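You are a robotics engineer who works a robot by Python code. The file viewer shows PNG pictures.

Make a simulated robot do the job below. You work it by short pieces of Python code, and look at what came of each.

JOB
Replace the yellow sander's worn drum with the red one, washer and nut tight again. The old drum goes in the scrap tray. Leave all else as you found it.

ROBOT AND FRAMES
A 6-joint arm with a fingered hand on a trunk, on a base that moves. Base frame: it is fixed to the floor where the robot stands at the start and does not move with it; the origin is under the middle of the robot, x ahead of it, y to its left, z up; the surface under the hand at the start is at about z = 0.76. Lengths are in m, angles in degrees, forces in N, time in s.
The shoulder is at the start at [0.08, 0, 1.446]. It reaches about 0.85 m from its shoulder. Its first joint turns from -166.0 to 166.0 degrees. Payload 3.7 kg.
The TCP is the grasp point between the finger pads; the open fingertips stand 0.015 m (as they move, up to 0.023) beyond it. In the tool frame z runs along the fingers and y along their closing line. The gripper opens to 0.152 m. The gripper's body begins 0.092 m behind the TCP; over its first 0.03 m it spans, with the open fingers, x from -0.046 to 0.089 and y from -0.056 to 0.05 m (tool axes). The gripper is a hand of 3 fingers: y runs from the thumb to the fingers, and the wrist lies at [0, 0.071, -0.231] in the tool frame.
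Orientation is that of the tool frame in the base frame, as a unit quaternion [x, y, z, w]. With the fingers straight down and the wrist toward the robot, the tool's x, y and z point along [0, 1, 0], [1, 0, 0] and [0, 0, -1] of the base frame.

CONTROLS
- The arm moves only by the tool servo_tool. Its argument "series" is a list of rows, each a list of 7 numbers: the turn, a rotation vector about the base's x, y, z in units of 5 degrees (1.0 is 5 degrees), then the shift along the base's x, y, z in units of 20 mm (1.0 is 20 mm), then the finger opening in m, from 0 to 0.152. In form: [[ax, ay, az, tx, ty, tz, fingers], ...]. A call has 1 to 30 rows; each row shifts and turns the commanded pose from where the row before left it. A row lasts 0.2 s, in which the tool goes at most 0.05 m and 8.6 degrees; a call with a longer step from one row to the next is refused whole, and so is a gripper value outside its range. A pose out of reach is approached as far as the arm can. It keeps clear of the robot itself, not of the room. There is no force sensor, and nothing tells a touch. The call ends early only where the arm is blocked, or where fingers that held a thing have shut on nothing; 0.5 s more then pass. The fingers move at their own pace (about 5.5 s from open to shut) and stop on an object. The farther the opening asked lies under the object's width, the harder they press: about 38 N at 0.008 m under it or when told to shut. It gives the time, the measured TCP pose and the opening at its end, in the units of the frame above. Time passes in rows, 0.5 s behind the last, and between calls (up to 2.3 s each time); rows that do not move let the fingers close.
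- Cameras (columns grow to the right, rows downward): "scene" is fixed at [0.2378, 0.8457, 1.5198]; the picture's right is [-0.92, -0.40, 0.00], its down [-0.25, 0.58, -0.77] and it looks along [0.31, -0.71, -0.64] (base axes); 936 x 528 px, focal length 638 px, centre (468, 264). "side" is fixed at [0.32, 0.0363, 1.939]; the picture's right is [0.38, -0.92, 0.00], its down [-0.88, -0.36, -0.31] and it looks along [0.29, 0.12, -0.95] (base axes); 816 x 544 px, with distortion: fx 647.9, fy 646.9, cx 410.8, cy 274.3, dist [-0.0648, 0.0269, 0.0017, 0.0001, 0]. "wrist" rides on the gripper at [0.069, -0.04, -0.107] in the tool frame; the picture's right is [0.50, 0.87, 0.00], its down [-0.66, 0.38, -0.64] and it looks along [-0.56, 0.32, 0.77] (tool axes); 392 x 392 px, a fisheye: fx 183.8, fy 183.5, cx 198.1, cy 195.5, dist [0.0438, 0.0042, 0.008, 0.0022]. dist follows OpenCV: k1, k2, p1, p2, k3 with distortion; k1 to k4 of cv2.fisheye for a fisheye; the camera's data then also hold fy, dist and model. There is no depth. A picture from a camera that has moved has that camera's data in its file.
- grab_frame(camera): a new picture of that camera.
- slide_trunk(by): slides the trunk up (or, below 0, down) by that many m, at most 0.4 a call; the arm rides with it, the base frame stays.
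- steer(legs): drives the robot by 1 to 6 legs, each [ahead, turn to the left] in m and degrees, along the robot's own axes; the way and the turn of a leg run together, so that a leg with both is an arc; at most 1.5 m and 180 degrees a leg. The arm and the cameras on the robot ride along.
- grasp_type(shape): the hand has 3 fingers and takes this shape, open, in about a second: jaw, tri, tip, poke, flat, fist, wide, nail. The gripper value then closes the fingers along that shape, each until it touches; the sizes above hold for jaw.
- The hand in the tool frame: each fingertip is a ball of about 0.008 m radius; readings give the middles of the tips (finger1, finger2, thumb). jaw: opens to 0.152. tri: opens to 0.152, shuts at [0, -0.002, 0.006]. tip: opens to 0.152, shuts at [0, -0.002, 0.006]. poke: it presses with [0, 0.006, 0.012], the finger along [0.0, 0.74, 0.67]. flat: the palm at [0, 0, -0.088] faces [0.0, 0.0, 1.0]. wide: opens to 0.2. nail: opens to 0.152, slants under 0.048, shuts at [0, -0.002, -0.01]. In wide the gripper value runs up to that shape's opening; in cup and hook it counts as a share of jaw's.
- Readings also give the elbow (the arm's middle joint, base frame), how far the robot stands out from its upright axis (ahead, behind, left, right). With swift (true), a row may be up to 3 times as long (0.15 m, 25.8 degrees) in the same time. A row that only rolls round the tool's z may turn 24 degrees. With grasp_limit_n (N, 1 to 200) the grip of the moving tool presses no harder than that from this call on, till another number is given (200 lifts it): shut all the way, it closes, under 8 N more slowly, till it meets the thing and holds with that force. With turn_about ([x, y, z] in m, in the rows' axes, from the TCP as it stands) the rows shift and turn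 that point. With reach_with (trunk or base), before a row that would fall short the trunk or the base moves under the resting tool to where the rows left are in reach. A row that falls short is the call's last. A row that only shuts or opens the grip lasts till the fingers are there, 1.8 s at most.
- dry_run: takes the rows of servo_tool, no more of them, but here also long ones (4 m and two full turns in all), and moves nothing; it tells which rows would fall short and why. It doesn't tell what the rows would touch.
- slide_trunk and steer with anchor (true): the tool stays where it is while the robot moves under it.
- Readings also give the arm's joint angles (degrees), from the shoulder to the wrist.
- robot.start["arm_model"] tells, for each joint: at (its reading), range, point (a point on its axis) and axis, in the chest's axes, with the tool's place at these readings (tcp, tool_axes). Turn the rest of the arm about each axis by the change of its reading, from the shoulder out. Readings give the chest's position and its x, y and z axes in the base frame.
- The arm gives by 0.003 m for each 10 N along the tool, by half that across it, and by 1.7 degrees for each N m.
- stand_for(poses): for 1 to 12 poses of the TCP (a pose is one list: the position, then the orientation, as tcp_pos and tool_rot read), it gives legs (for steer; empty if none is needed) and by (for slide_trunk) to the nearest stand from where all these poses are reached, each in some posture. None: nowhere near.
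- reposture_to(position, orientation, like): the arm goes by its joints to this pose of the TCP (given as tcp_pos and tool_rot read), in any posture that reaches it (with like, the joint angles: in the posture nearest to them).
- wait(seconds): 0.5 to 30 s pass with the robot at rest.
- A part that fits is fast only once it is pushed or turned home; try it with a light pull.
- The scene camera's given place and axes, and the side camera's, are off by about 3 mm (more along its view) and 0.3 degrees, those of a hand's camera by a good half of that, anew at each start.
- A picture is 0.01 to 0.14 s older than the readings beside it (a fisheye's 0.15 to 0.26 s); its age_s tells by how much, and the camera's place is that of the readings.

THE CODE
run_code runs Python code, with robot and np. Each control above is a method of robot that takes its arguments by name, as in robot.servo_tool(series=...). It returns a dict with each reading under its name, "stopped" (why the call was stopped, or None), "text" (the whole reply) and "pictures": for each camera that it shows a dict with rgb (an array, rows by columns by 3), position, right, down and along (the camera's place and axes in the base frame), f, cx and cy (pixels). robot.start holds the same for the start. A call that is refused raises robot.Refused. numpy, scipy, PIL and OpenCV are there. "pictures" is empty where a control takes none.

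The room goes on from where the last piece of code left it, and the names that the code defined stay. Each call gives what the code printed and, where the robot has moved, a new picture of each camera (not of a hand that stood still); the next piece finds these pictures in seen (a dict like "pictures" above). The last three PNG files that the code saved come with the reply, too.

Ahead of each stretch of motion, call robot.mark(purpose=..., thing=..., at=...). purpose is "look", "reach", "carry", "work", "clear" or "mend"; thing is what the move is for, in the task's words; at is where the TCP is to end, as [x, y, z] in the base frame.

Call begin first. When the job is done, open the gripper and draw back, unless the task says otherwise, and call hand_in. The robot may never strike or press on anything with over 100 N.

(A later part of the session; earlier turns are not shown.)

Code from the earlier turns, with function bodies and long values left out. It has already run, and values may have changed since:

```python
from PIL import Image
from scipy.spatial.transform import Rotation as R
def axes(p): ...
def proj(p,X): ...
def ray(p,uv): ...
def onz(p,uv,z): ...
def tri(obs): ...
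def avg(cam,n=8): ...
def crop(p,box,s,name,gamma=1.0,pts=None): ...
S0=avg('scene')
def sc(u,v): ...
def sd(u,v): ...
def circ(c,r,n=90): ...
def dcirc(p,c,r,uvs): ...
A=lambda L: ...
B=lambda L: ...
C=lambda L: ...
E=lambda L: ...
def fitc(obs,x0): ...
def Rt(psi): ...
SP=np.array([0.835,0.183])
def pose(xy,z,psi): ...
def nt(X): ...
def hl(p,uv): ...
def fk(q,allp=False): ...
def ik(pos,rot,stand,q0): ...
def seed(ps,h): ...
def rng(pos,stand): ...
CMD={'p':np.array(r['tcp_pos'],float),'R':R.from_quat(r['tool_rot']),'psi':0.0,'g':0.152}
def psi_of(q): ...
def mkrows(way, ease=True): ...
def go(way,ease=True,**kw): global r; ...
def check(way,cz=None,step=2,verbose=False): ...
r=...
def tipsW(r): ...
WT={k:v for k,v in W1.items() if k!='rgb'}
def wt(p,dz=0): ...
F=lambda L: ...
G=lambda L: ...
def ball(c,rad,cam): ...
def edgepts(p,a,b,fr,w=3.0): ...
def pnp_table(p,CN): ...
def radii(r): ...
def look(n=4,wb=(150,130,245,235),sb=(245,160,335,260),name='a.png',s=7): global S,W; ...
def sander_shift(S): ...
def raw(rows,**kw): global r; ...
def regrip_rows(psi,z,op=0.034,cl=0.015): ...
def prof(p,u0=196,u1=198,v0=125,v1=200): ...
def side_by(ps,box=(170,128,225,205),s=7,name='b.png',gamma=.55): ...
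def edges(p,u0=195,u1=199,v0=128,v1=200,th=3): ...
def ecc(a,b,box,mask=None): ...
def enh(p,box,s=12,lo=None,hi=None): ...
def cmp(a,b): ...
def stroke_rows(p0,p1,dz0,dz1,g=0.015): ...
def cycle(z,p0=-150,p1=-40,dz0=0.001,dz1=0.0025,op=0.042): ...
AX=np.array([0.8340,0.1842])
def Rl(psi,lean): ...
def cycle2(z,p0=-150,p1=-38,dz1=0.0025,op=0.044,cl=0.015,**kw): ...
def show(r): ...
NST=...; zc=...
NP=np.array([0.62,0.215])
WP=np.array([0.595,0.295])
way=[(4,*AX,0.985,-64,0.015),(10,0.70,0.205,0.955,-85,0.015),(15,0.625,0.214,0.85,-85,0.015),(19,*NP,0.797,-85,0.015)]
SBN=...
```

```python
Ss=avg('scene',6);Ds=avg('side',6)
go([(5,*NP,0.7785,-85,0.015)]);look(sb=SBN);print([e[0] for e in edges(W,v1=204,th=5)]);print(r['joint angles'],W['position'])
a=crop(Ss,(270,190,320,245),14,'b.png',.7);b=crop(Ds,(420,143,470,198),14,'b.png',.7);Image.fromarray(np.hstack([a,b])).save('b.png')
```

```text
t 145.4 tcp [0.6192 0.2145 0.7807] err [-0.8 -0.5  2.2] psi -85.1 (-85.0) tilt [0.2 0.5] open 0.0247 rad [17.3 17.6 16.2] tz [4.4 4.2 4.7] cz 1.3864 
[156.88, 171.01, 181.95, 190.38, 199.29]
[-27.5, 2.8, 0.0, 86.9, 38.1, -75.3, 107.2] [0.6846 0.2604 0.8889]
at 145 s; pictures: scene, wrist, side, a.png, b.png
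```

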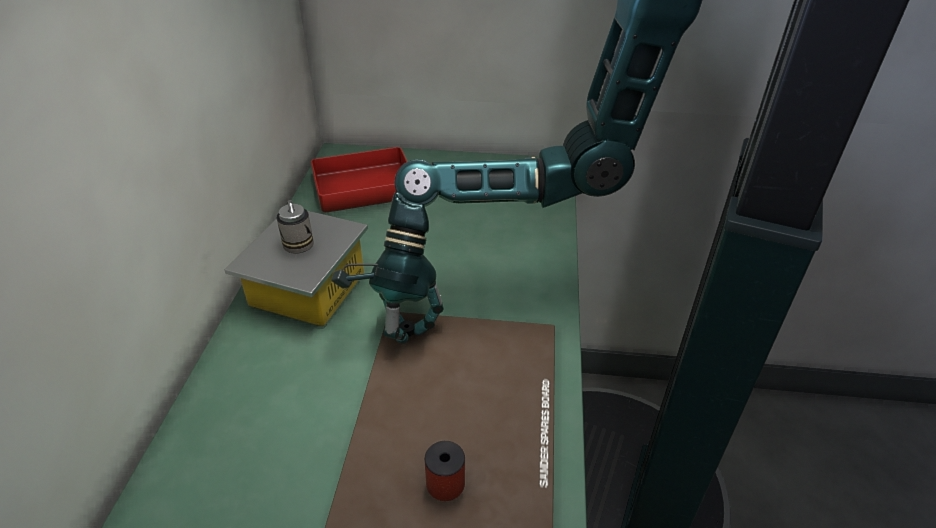

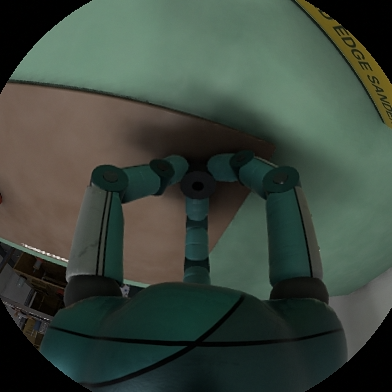

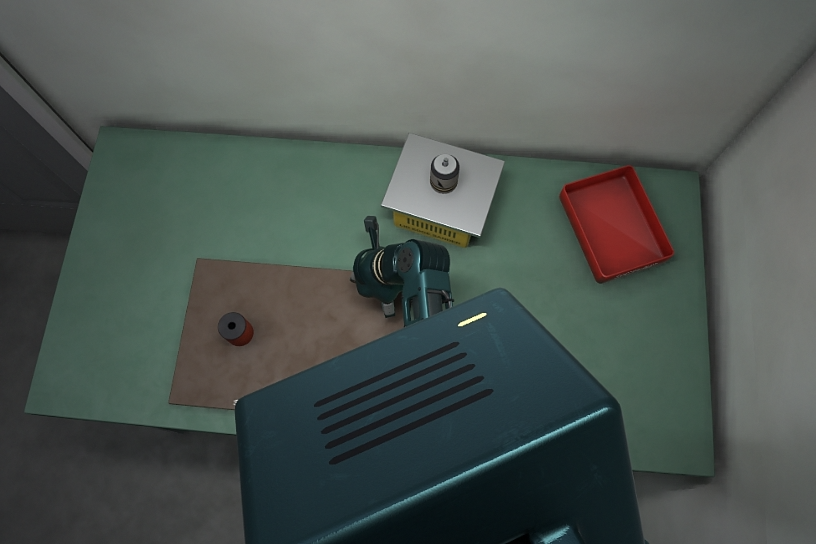

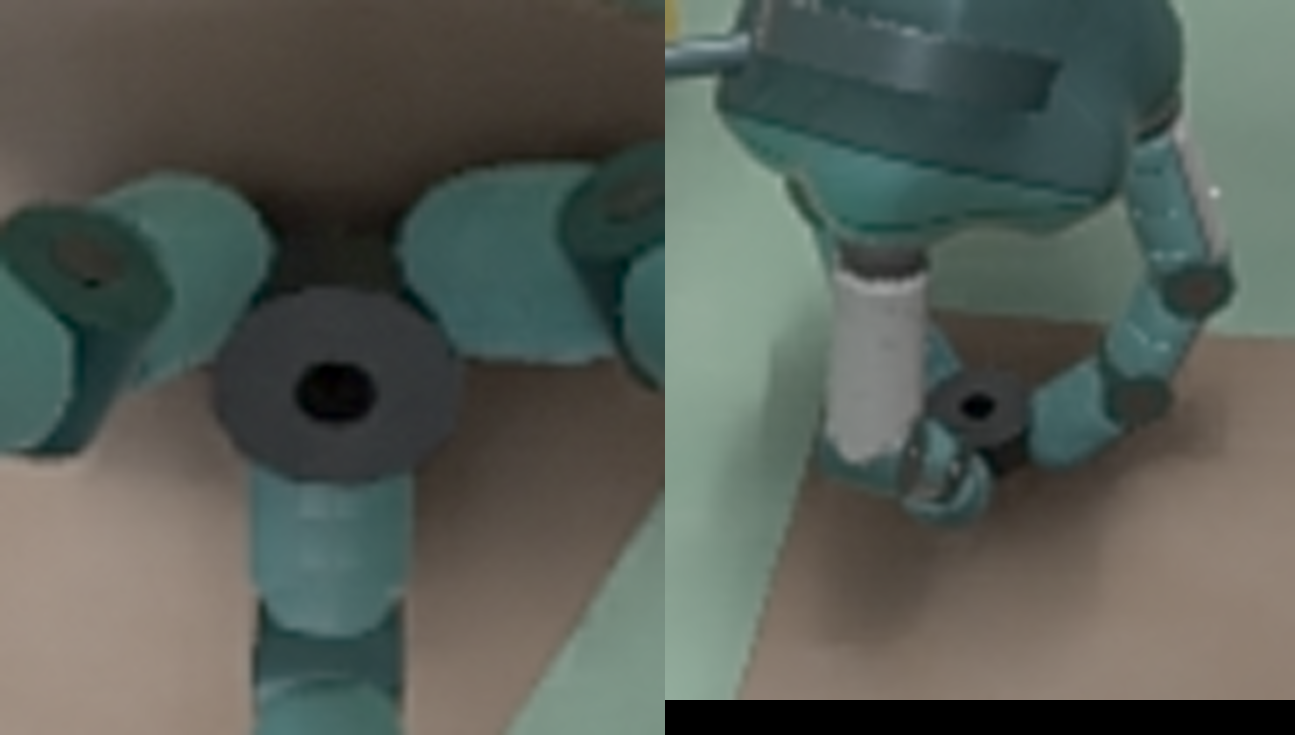

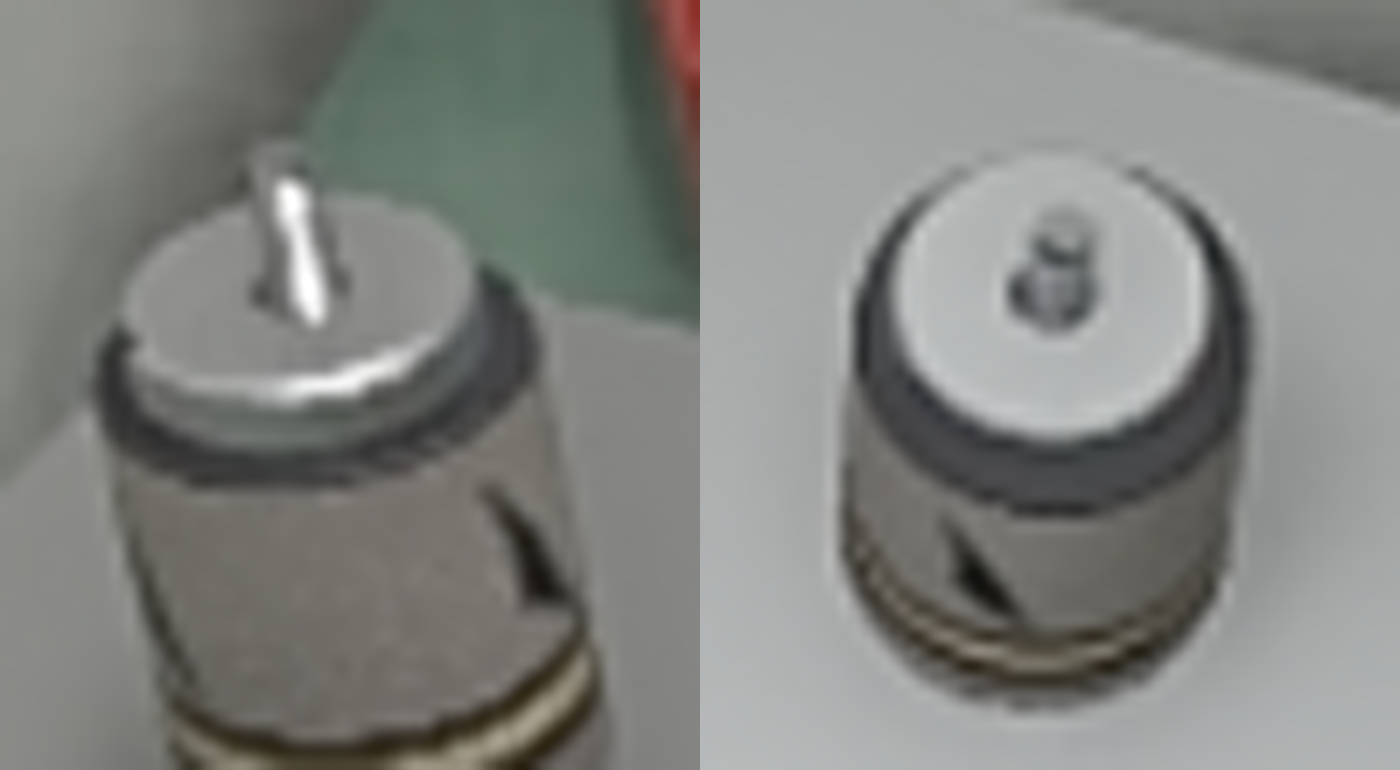

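```python
robot.mark(purpose='clear',thing='nut',at=[*NP,0.783])
raw([[0,0,0,0,0,0.005/.02,0.03],[0,0,0,0,0,0,0.046]]);look(sb=SBN,name='b.png');WN=W;print([e[0] for e in edges(W,v1=204,th=5)])
way=[(5,*NP,0.85,-85,0.054),(10,0.70,0.203,0.965,-85,0.054),(16,0.826,0.1853,0.995,-85,0.054),(18,*AX,0.985,-85,0.054),(22,*AX,0.951,-85,0.054)]
if check(way):
    robot.mark(purpose='reach',thing='washer',at=[*AX,0.936])
    go(way);look();print([e[0] for e in edges(W,v1=204,th=5)]);print(r['joint angles'],W['position'])
```

```text
t 147.0 tcp [0.618  0.2142 0.7797] err [-2.  -0.8 -3.8] psi -85.1 (-85.0) tilt [0.1 0.1] open 0.0412 rad [16.1 16.2 21.7] tz [ 0.  -0.8  1.8] cz 1.3864 
[168.84, 181.0, 188.08, 197.78]
max step 0.0 0.0341 worst 0.0 min elbow 67
t 152.1 tcp [0.8341 0.1842 0.9469] err [ 0.1  0.  -4.1] psi -85.1 (-85.0) tilt [0.1 0. ] open 0.0551 rad [35.6 35.3 36.4] tz [6.1 5.5 6.2] cz 1.3866 
[135.88, 147.08, 149.47, 162.51, 164.87, 171.89, 176.14, 181.55, 187.25, 198.07, 201.74]
[-13.1, 39.1, 0.0, 65.8, 39.7, -96.3, 105.8] [0.8997 0.2287 1.0531]
at 152 s; pictures: scene, wrist, side, b.png, a.png
```

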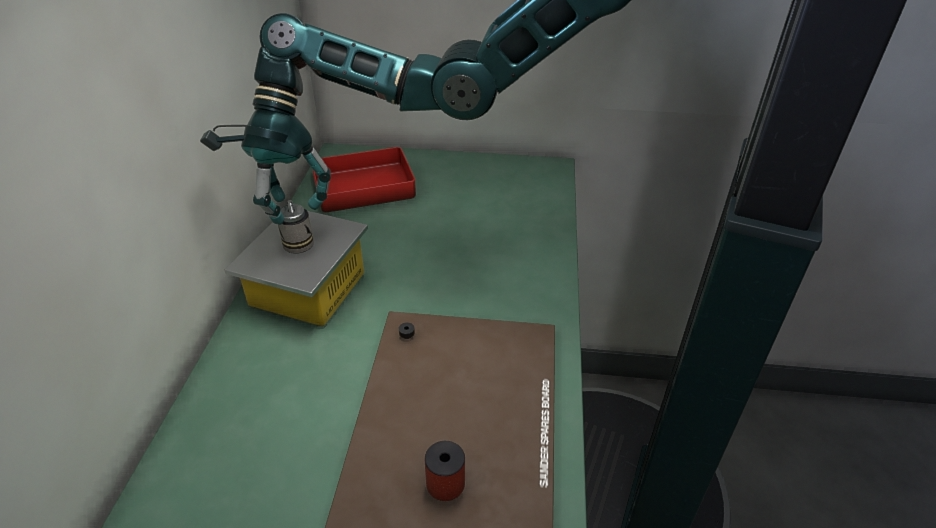

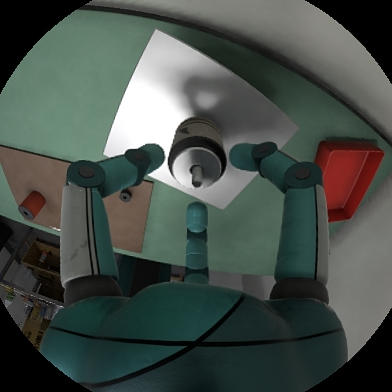

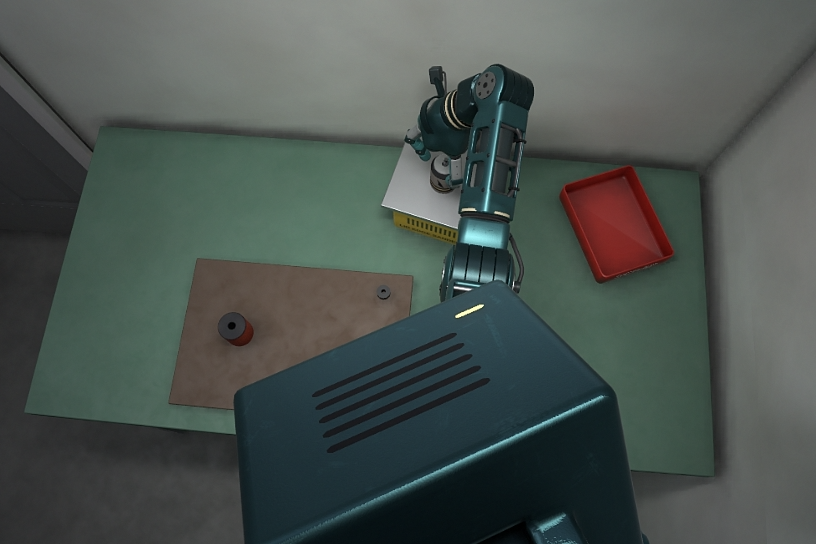

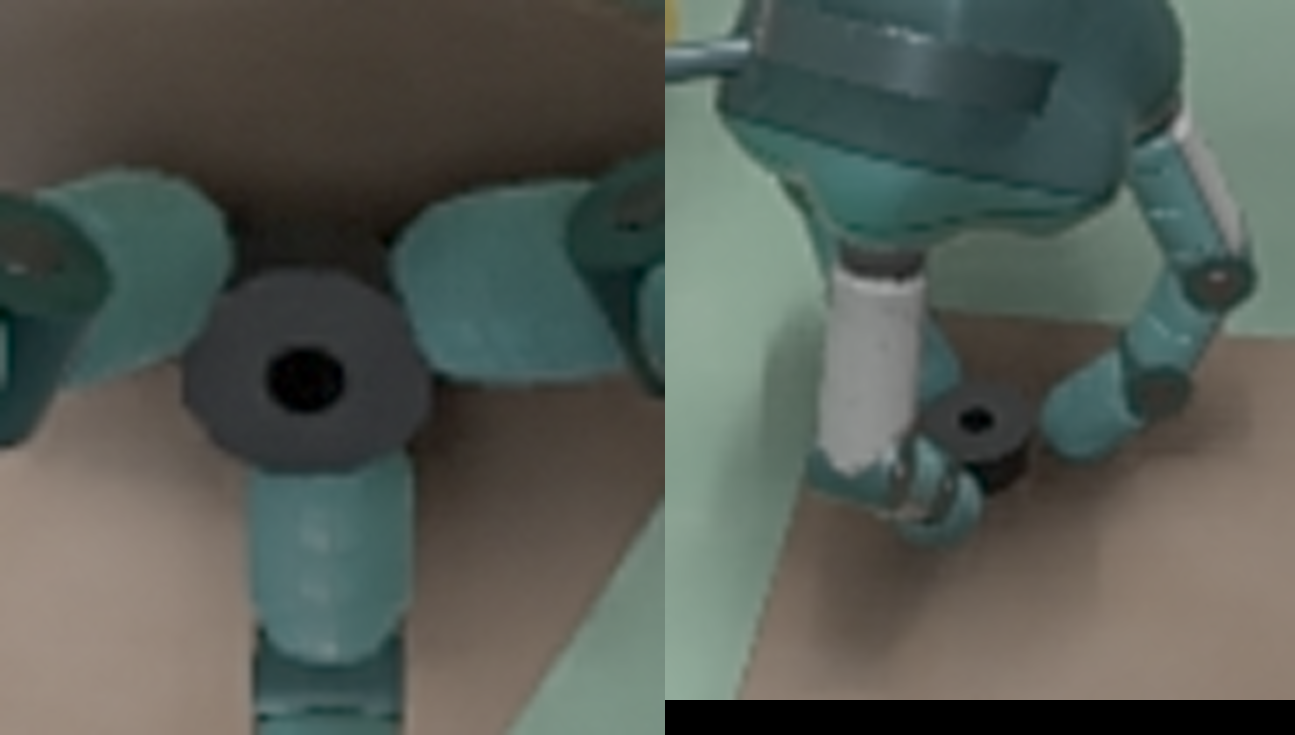

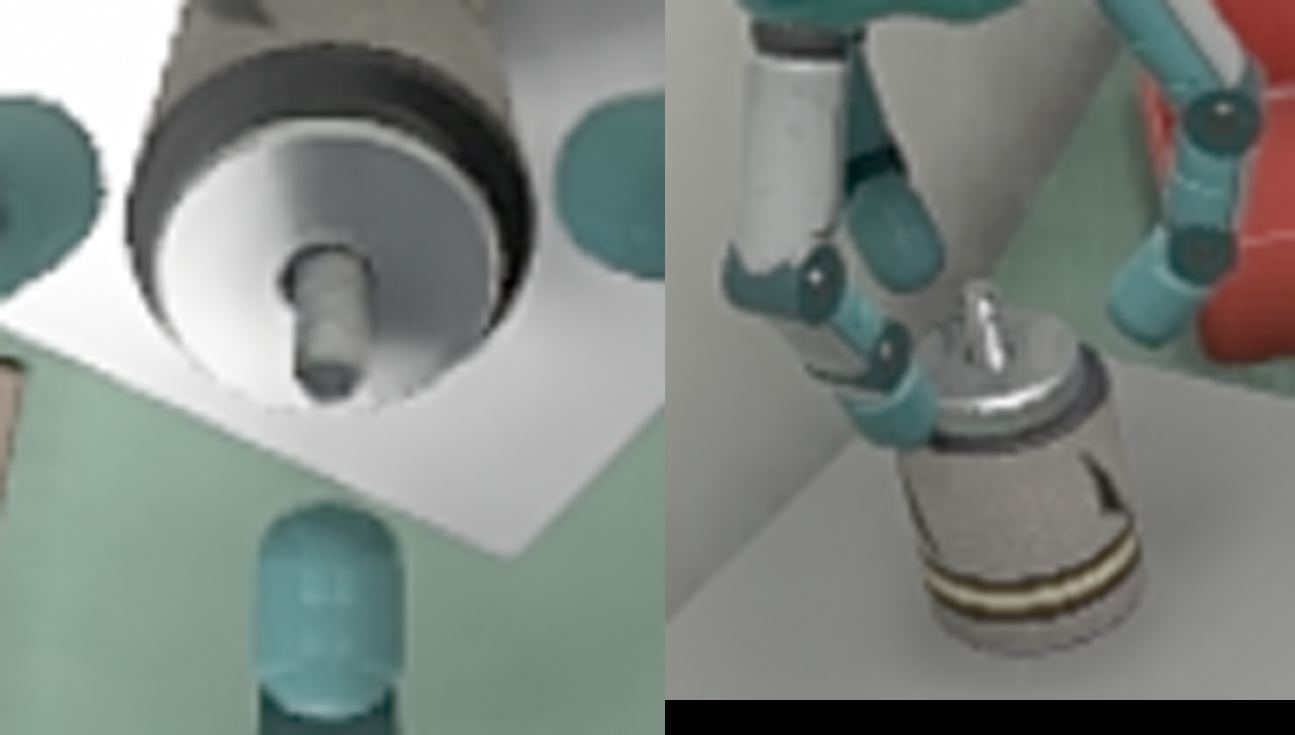

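```python
CMD['p'][2]-=0.004   # bookkeeping: the real aim lies 4 mm lower
W18=avg('wrist',6);S18=avg('scene',8);D18=avg('side',8);r18=r
a=crop(S18,(392,316,422,346),22,'b.png',.5);b=crop(D18,(369,277,399,307),22,'b.png',.6);Image.fromarray(np.hstack([a,b])).save('b.png')
crop(S18,(250,175,335,240),16,'a.png',0.6,[(ball(c,.008,S18),(255,0,0)) for c in tipsW(r)]+[(circ([*SP,.9318],.020),(0,255,0)),(circ([*SP,.9224],.025),(0,0,255))])
crop(wt(W18),(130,125,265,240),10,'c.png',0.6,[(ball(c,.008,WT),(255,0,0)) for c in r['fingertips']]+[(circ([0,0,.9469-.9318],.020),(0,255,0)),(circ([0,0,.9469-.9224],.025),(0,0,255))])
```

```text
at 152 s; pictures: b.png, a.png, c.png
```

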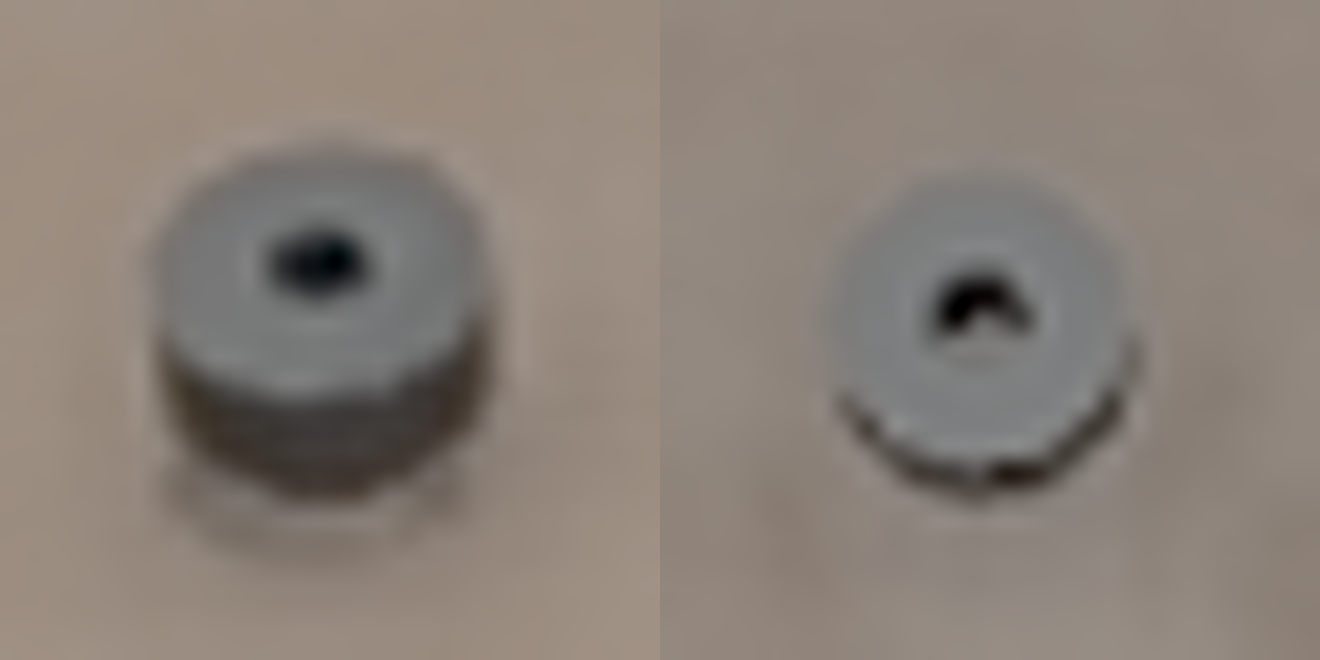

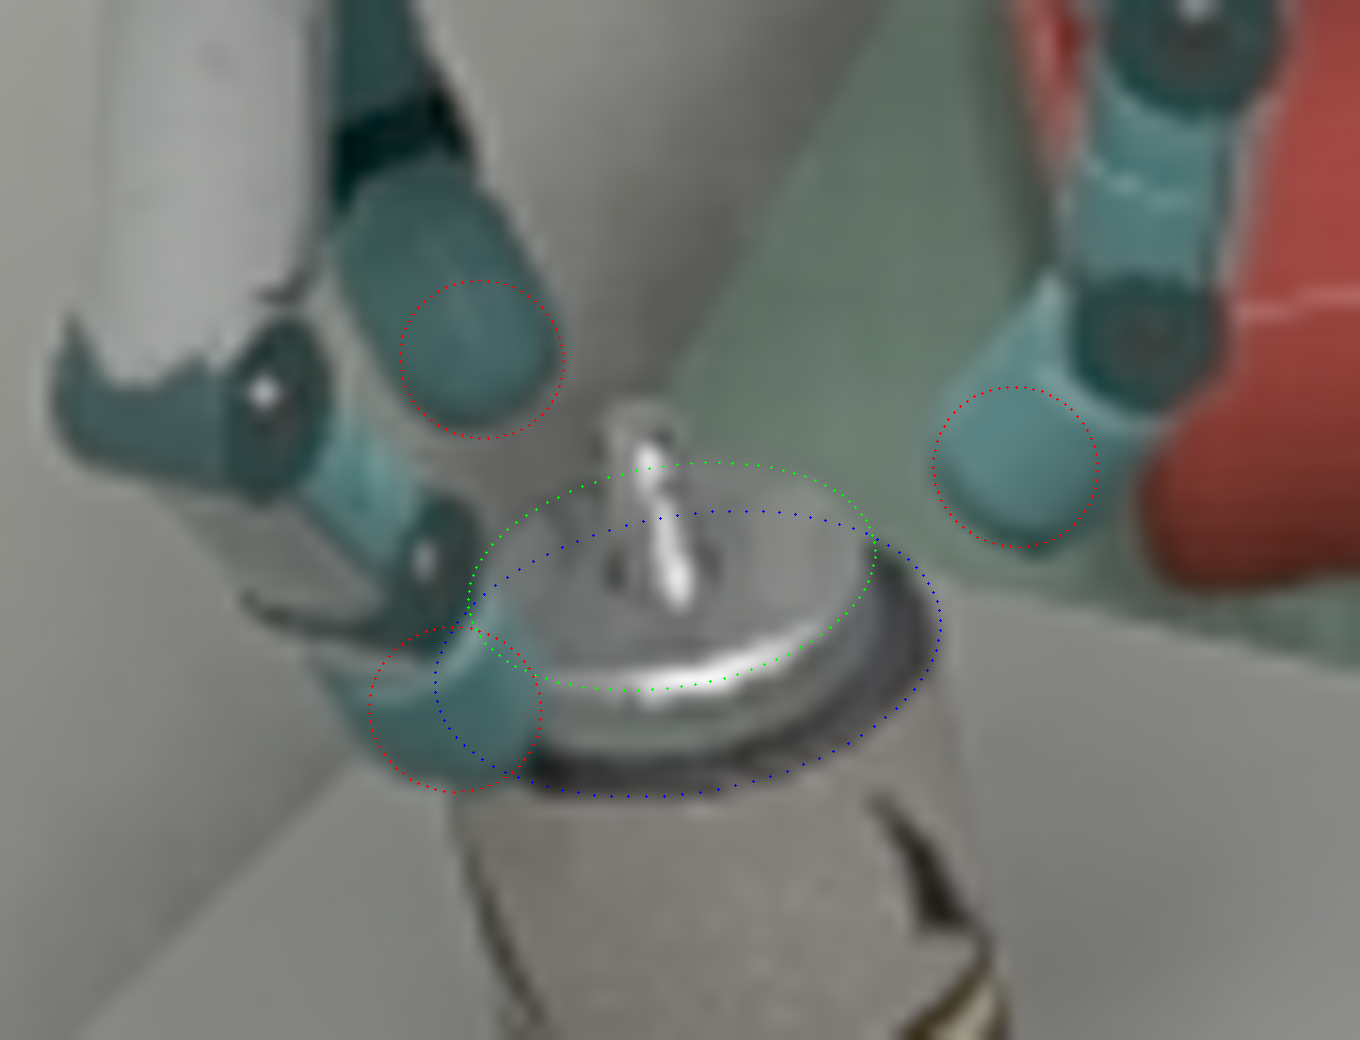

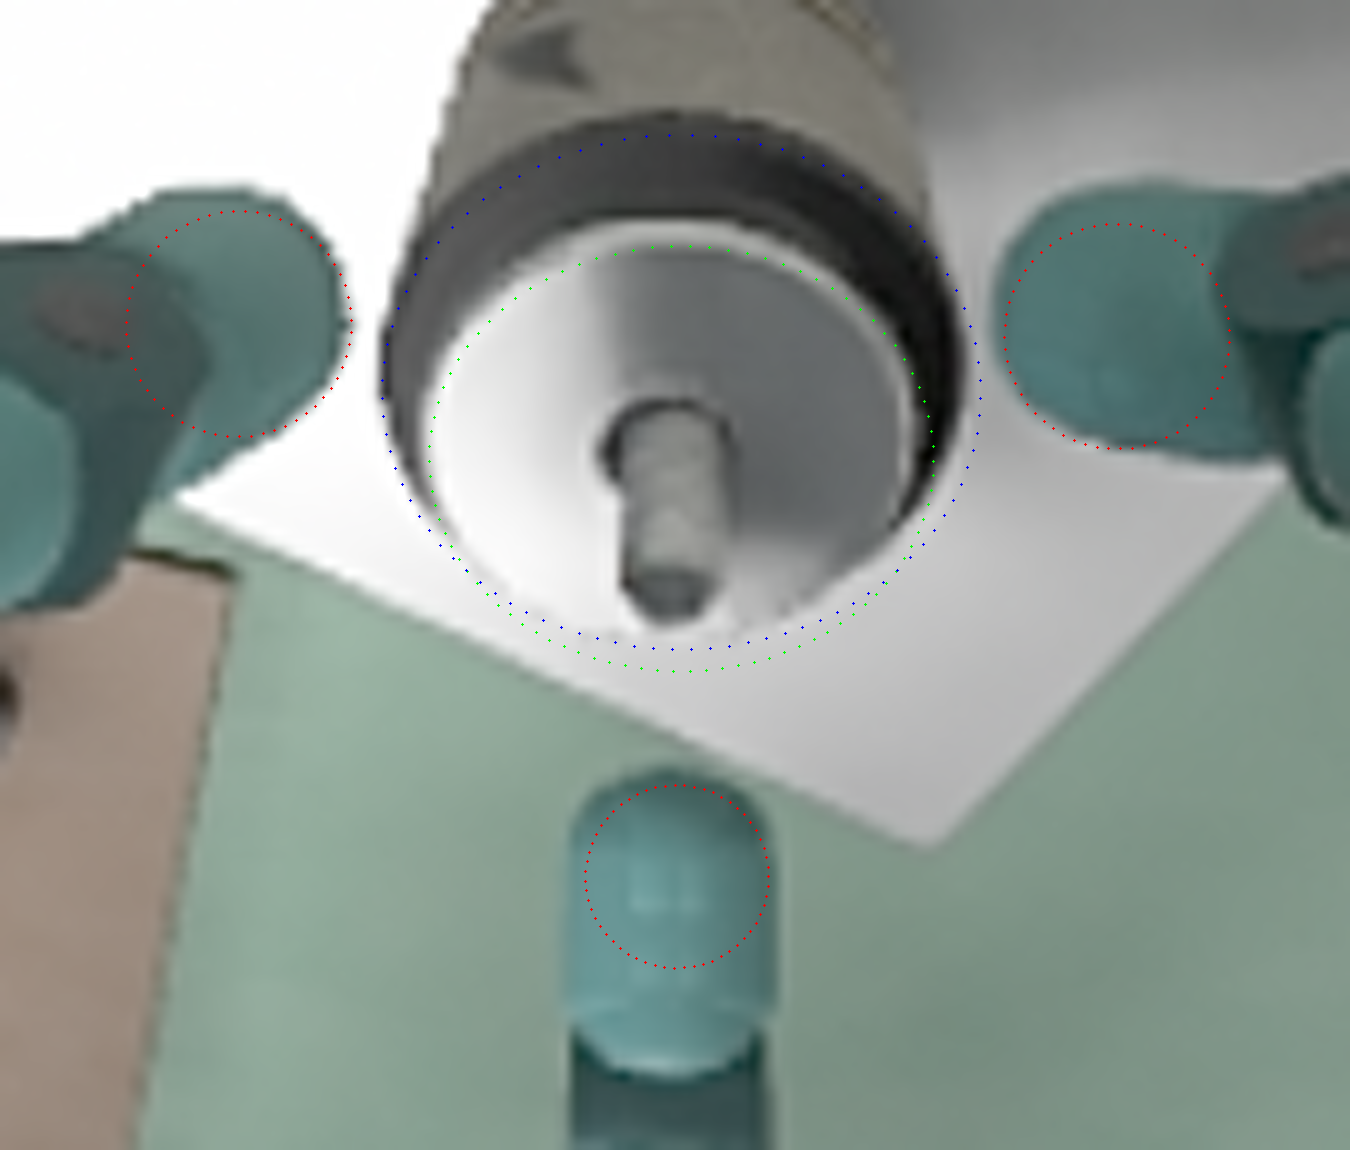

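```python
WT['cx']=198.1-1.0;WT['cy']=195.5-1.9
NUTB=tri([(S18,(392+321/22,316+265/22)),(D18,(369+322/22,277+316/22))]);print('nut on board',NUTB)
robot.mark(purpose='reach',thing='washer',at=[*AX,0.9357])
rows,X=mkrows([(3,*AX,0.9357,-85,0.05)])
raw(rows+[[0,0,0,0,0,0,0.028]]*2,grasp_limit_n=10);look();print([e[0] for e in edges(W,v1=204,th=5)])
```

```text
nut on board (array([0.621 , 0.2151, 0.7813]), [array([-0.14, -0.05]), array([-0.02,  0.13])])
t 153.9 tcp [0.8329 0.1854 0.9361] err [-1.1  1.2  0.4] psi -85.1 (-85.0) tilt [0.2 0. ] open 0.0372 rad [27.1 26.4 25.7] tz [6.4 6.1 6. ] cz 1.3867 
[141.62, 144.79, 150.63, 154.94, 157.61, 173.33, 175.8, 181.78, 189.28, 191.71, 199.01, 201.42]
at 154 s; pictures: scene, wrist, side, a.png
```

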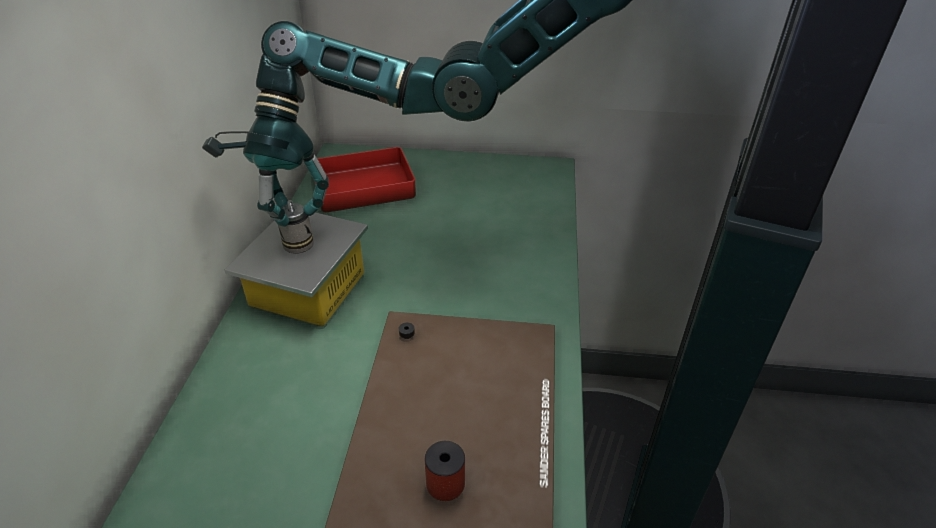

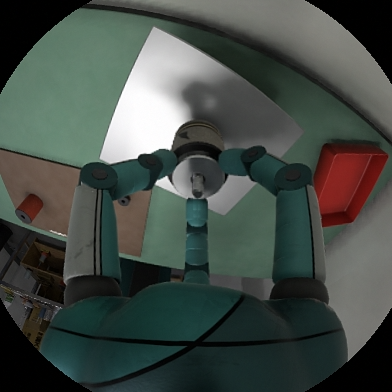

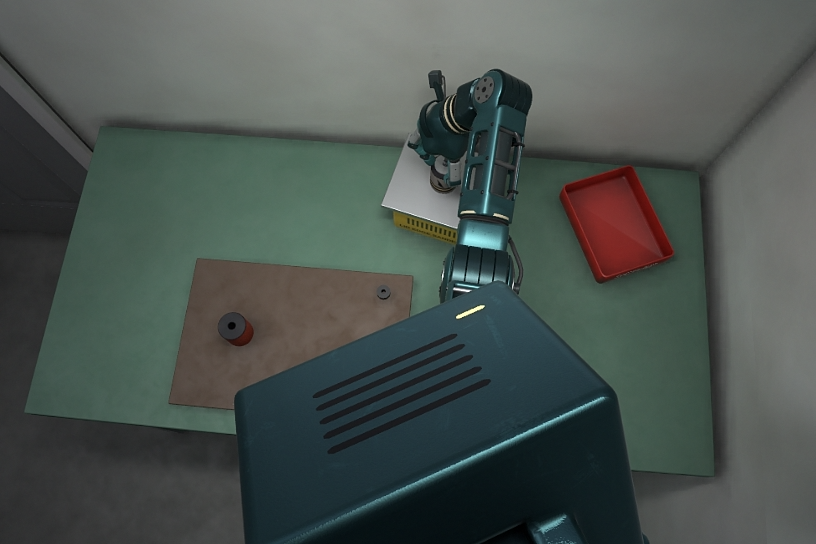

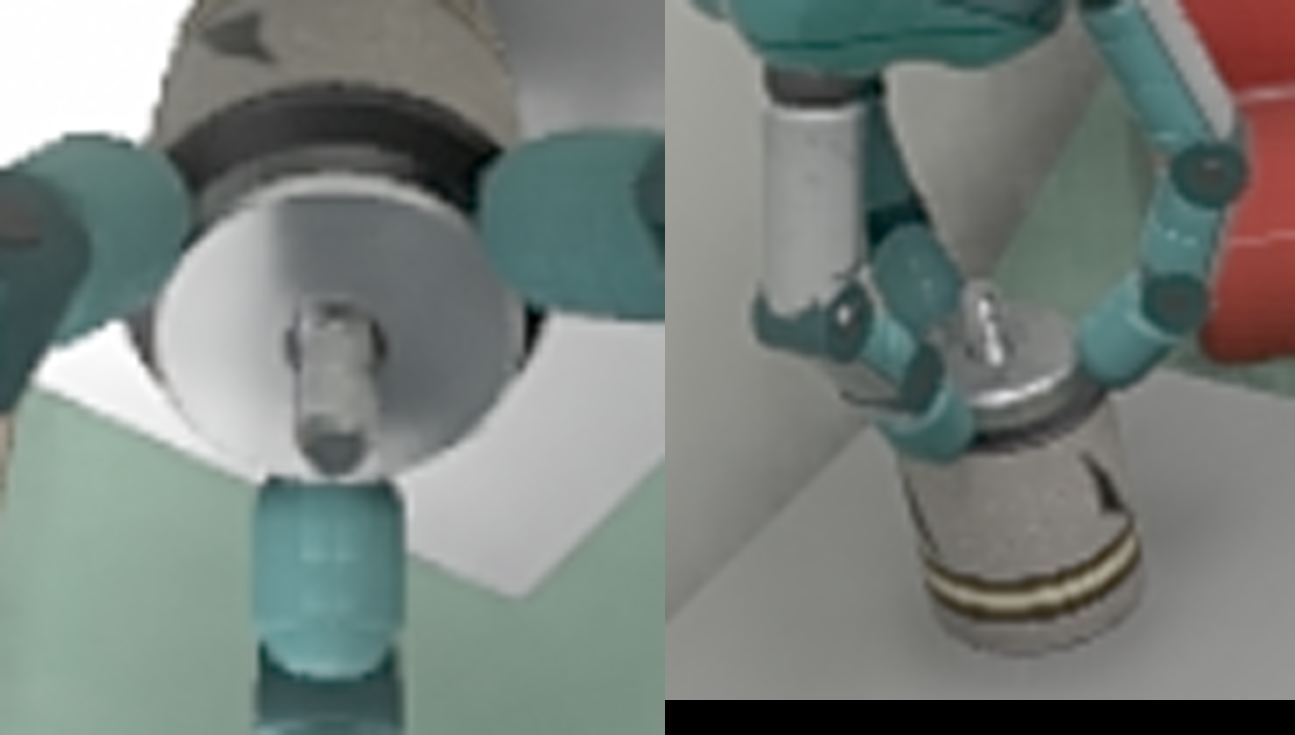

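```python
W19=W;r19=r
robot.mark(purpose='carry',thing='washer',at=[*WP,0.781])
go([(7,*AX,0.972,-85,0.028)]);look();print([e[0] for e in edges(W,v1=204,th=5)]);W20=W;r20=r
```

```text
t 155.6 tcp [0.8336 0.1846 0.9719] err [-0.4  0.4 -0.1] psi -85.1 (-85.0) tilt [0.2 0.1] open 0.0375 rad [27.1 25.7 25.7] tz [6.4 4.8 6. ] cz 1.3866 
[145.56, 148.08, 150.0, 155.34, 157.71, 173.88, 178.47, 183.4, 197.86, 200.15]
at 156 s; pictures: scene, wrist, side, a.png
```

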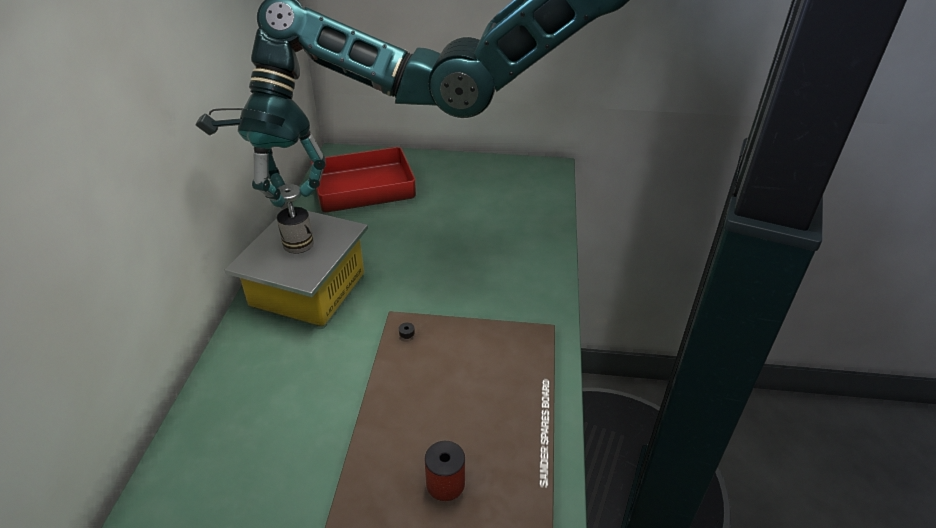

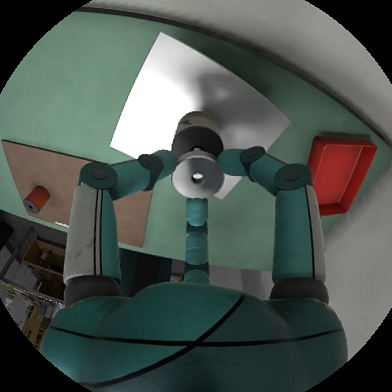

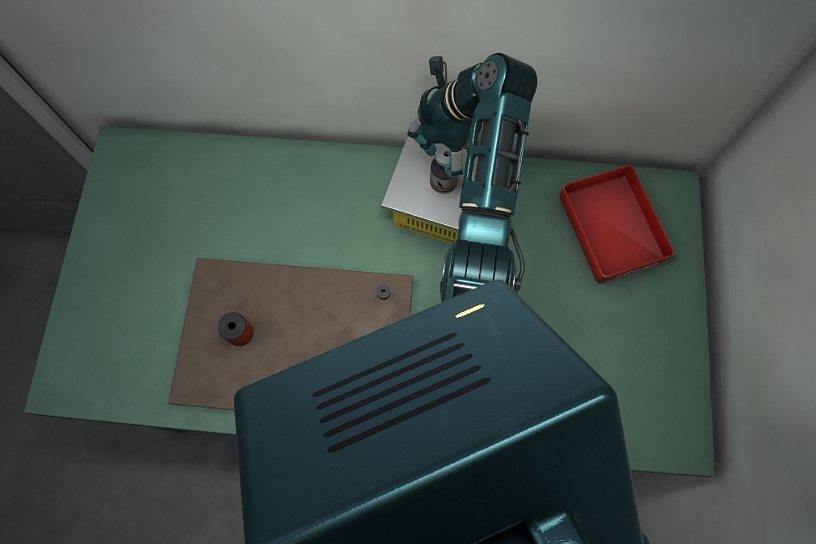

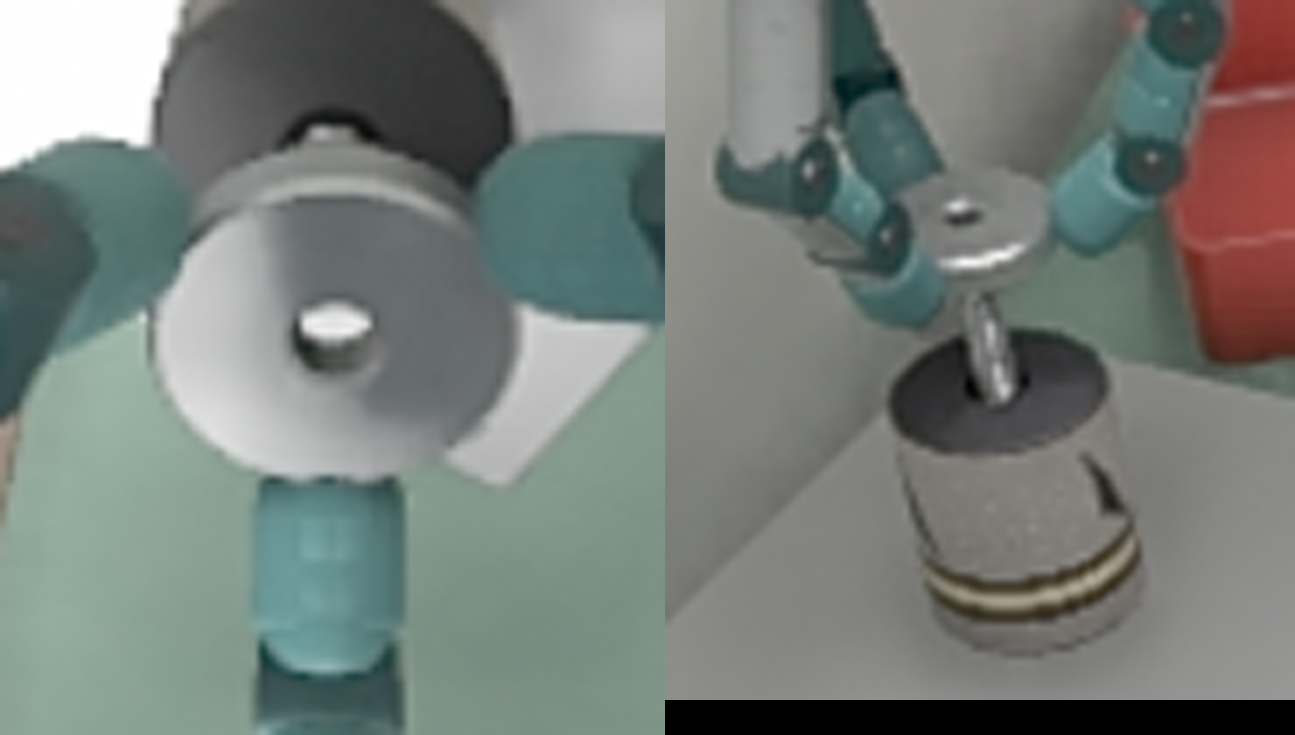

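```python
WP=np.array([0.620,0.216])
way=[(2,0.828,0.185,0.98,-85,0.028),(8,0.70,0.205,0.955,-85,0.028),(13,0.625,0.215,0.86,-85,0.028),(18,*WP,0.803,-85,0.028)]
if check(way):
    robot.mark(purpose='carry',thing='washer',at=[*WP,0.795])
    go(way);look(sb=SBN);print([e[0] for e in edges(W,v1=204,th=5)]);print(r['joint angles'],W['position'])
    crop(S,(380,300,435,350),18,'b.png',.6,[(circ([0.621,0.2151,r['tcp_pos'][2]-.004],.02),(255,0,0)),(circ([0.621,0.2151,.7813],.0125),(0,255,0))])
```

```text
max step 0.0 0.029 worst 0.0 min elbow 70
t 159.7 tcp [0.6187 0.2166 0.8009] err [-1.3  0.6 -2.1] psi -85.1 (-85.0) tilt [0.1 0. ] open 0.0373 rad [27.1 25.7 25.7] tz [6.4 4.8 6. ] cz 1.3866 
[148.47, 150.52, 155.33, 157.7, 174.65, 177.91, 183.16, 185.92, 197.79]
[-27.8, 2.4, 0.0, 92.2, 37.0, -79.3, 110.8] [0.6851 0.2599 0.909 ]
at 160 s; pictures: scene, wrist, side, a.png, b.png
```

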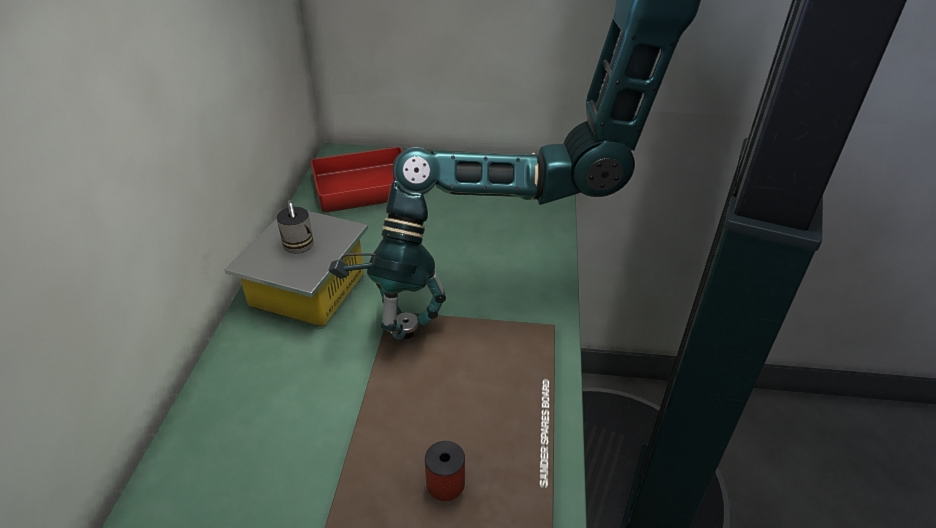

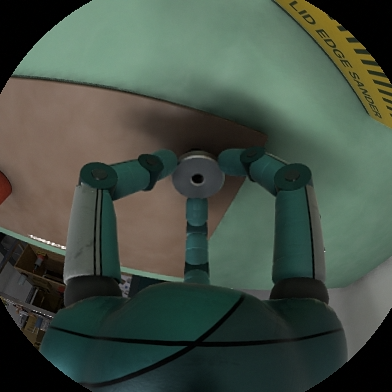

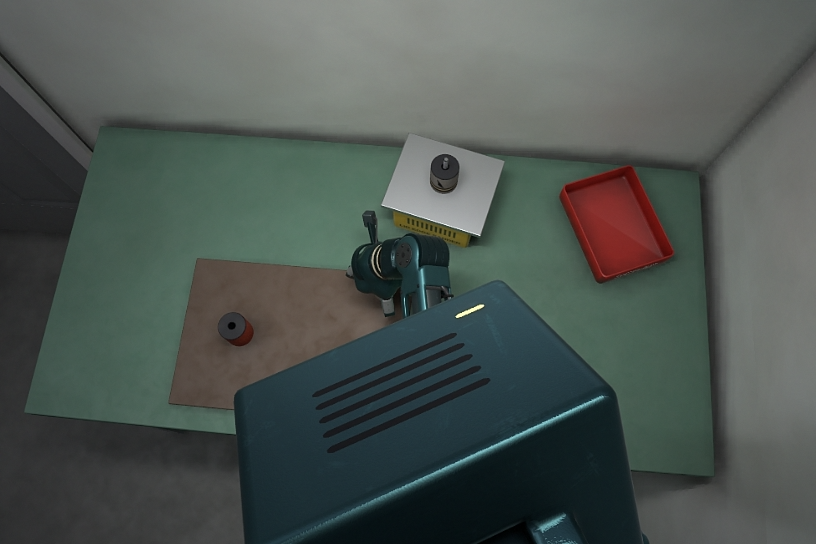

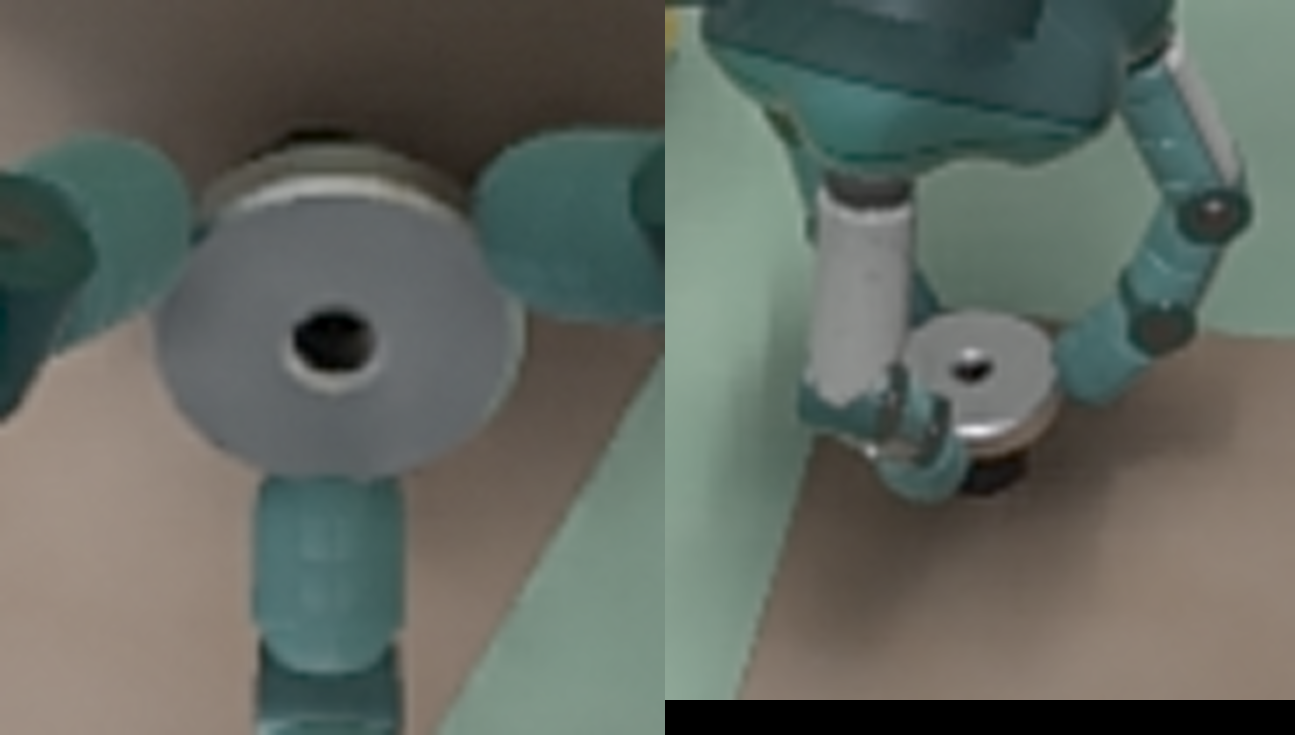

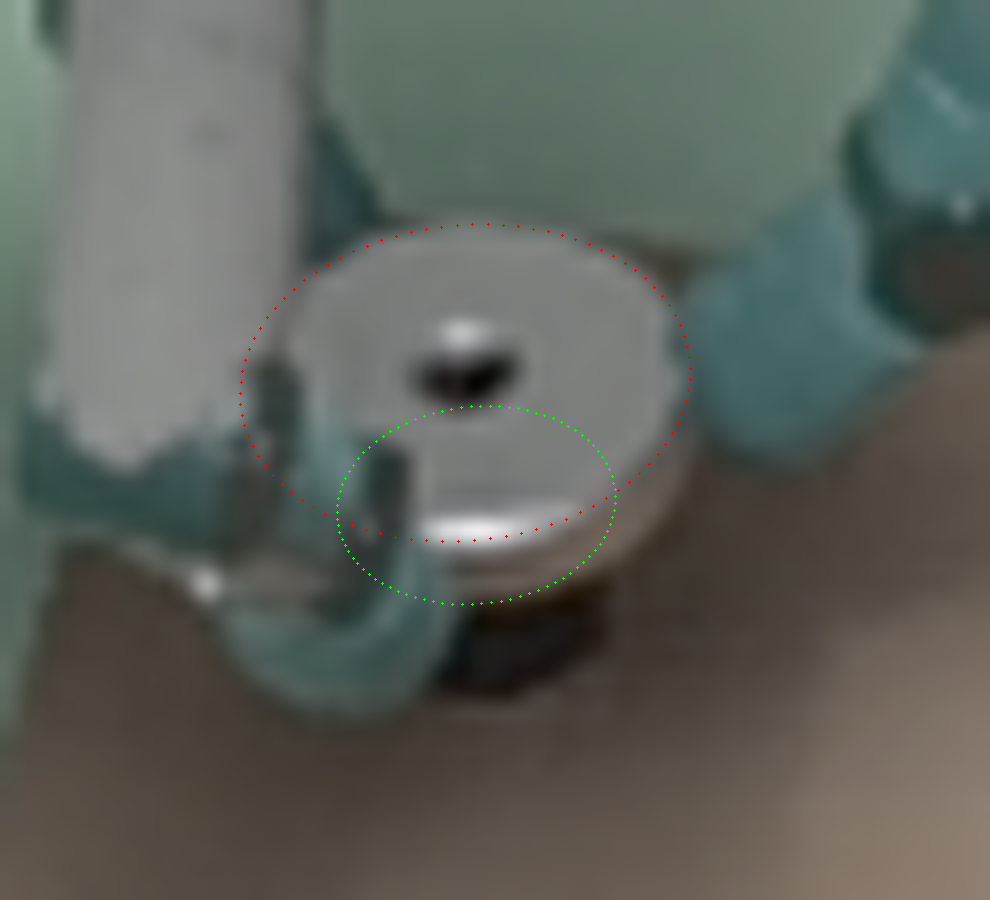

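```python
rows,X=mkrows([(3,*WP,0.7963,-85,0.028)])
raw(rows)
robot.mark(purpose='clear',thing='washer',at=[*WP,0.7963])
raw([[0,0,0,0,0,0,0.062]]);look(sb=SBN);print([e[0] for e in edges(W,v1=204,th=5)]);W21=W
```

```text
t 160.5 tcp [0.6187 0.2166 0.7964] err [-1.3  0.6  0.1] psi -85.1 (-85.0) tilt [0.1 0. ] open 0.0374 rad [27.1 25.7 25.6] tz [6.4 4.8 6.3] cz 1.3867 
t 161.9 tcp [0.6184 0.217  0.796 ] err [-1.6  1.  -0.3] psi -85.1 (-85.0) tilt [0.1 0.1] open 0.0613 rad [38.2 39.1 39.3] tz [5.8 6.2 6. ] cz 1.3866 
[150.7, 155.32, 157.67, 174.91, 183.72, 186.46, 199.45]
at 162 s; pictures: scene, wrist, side, a.png
```

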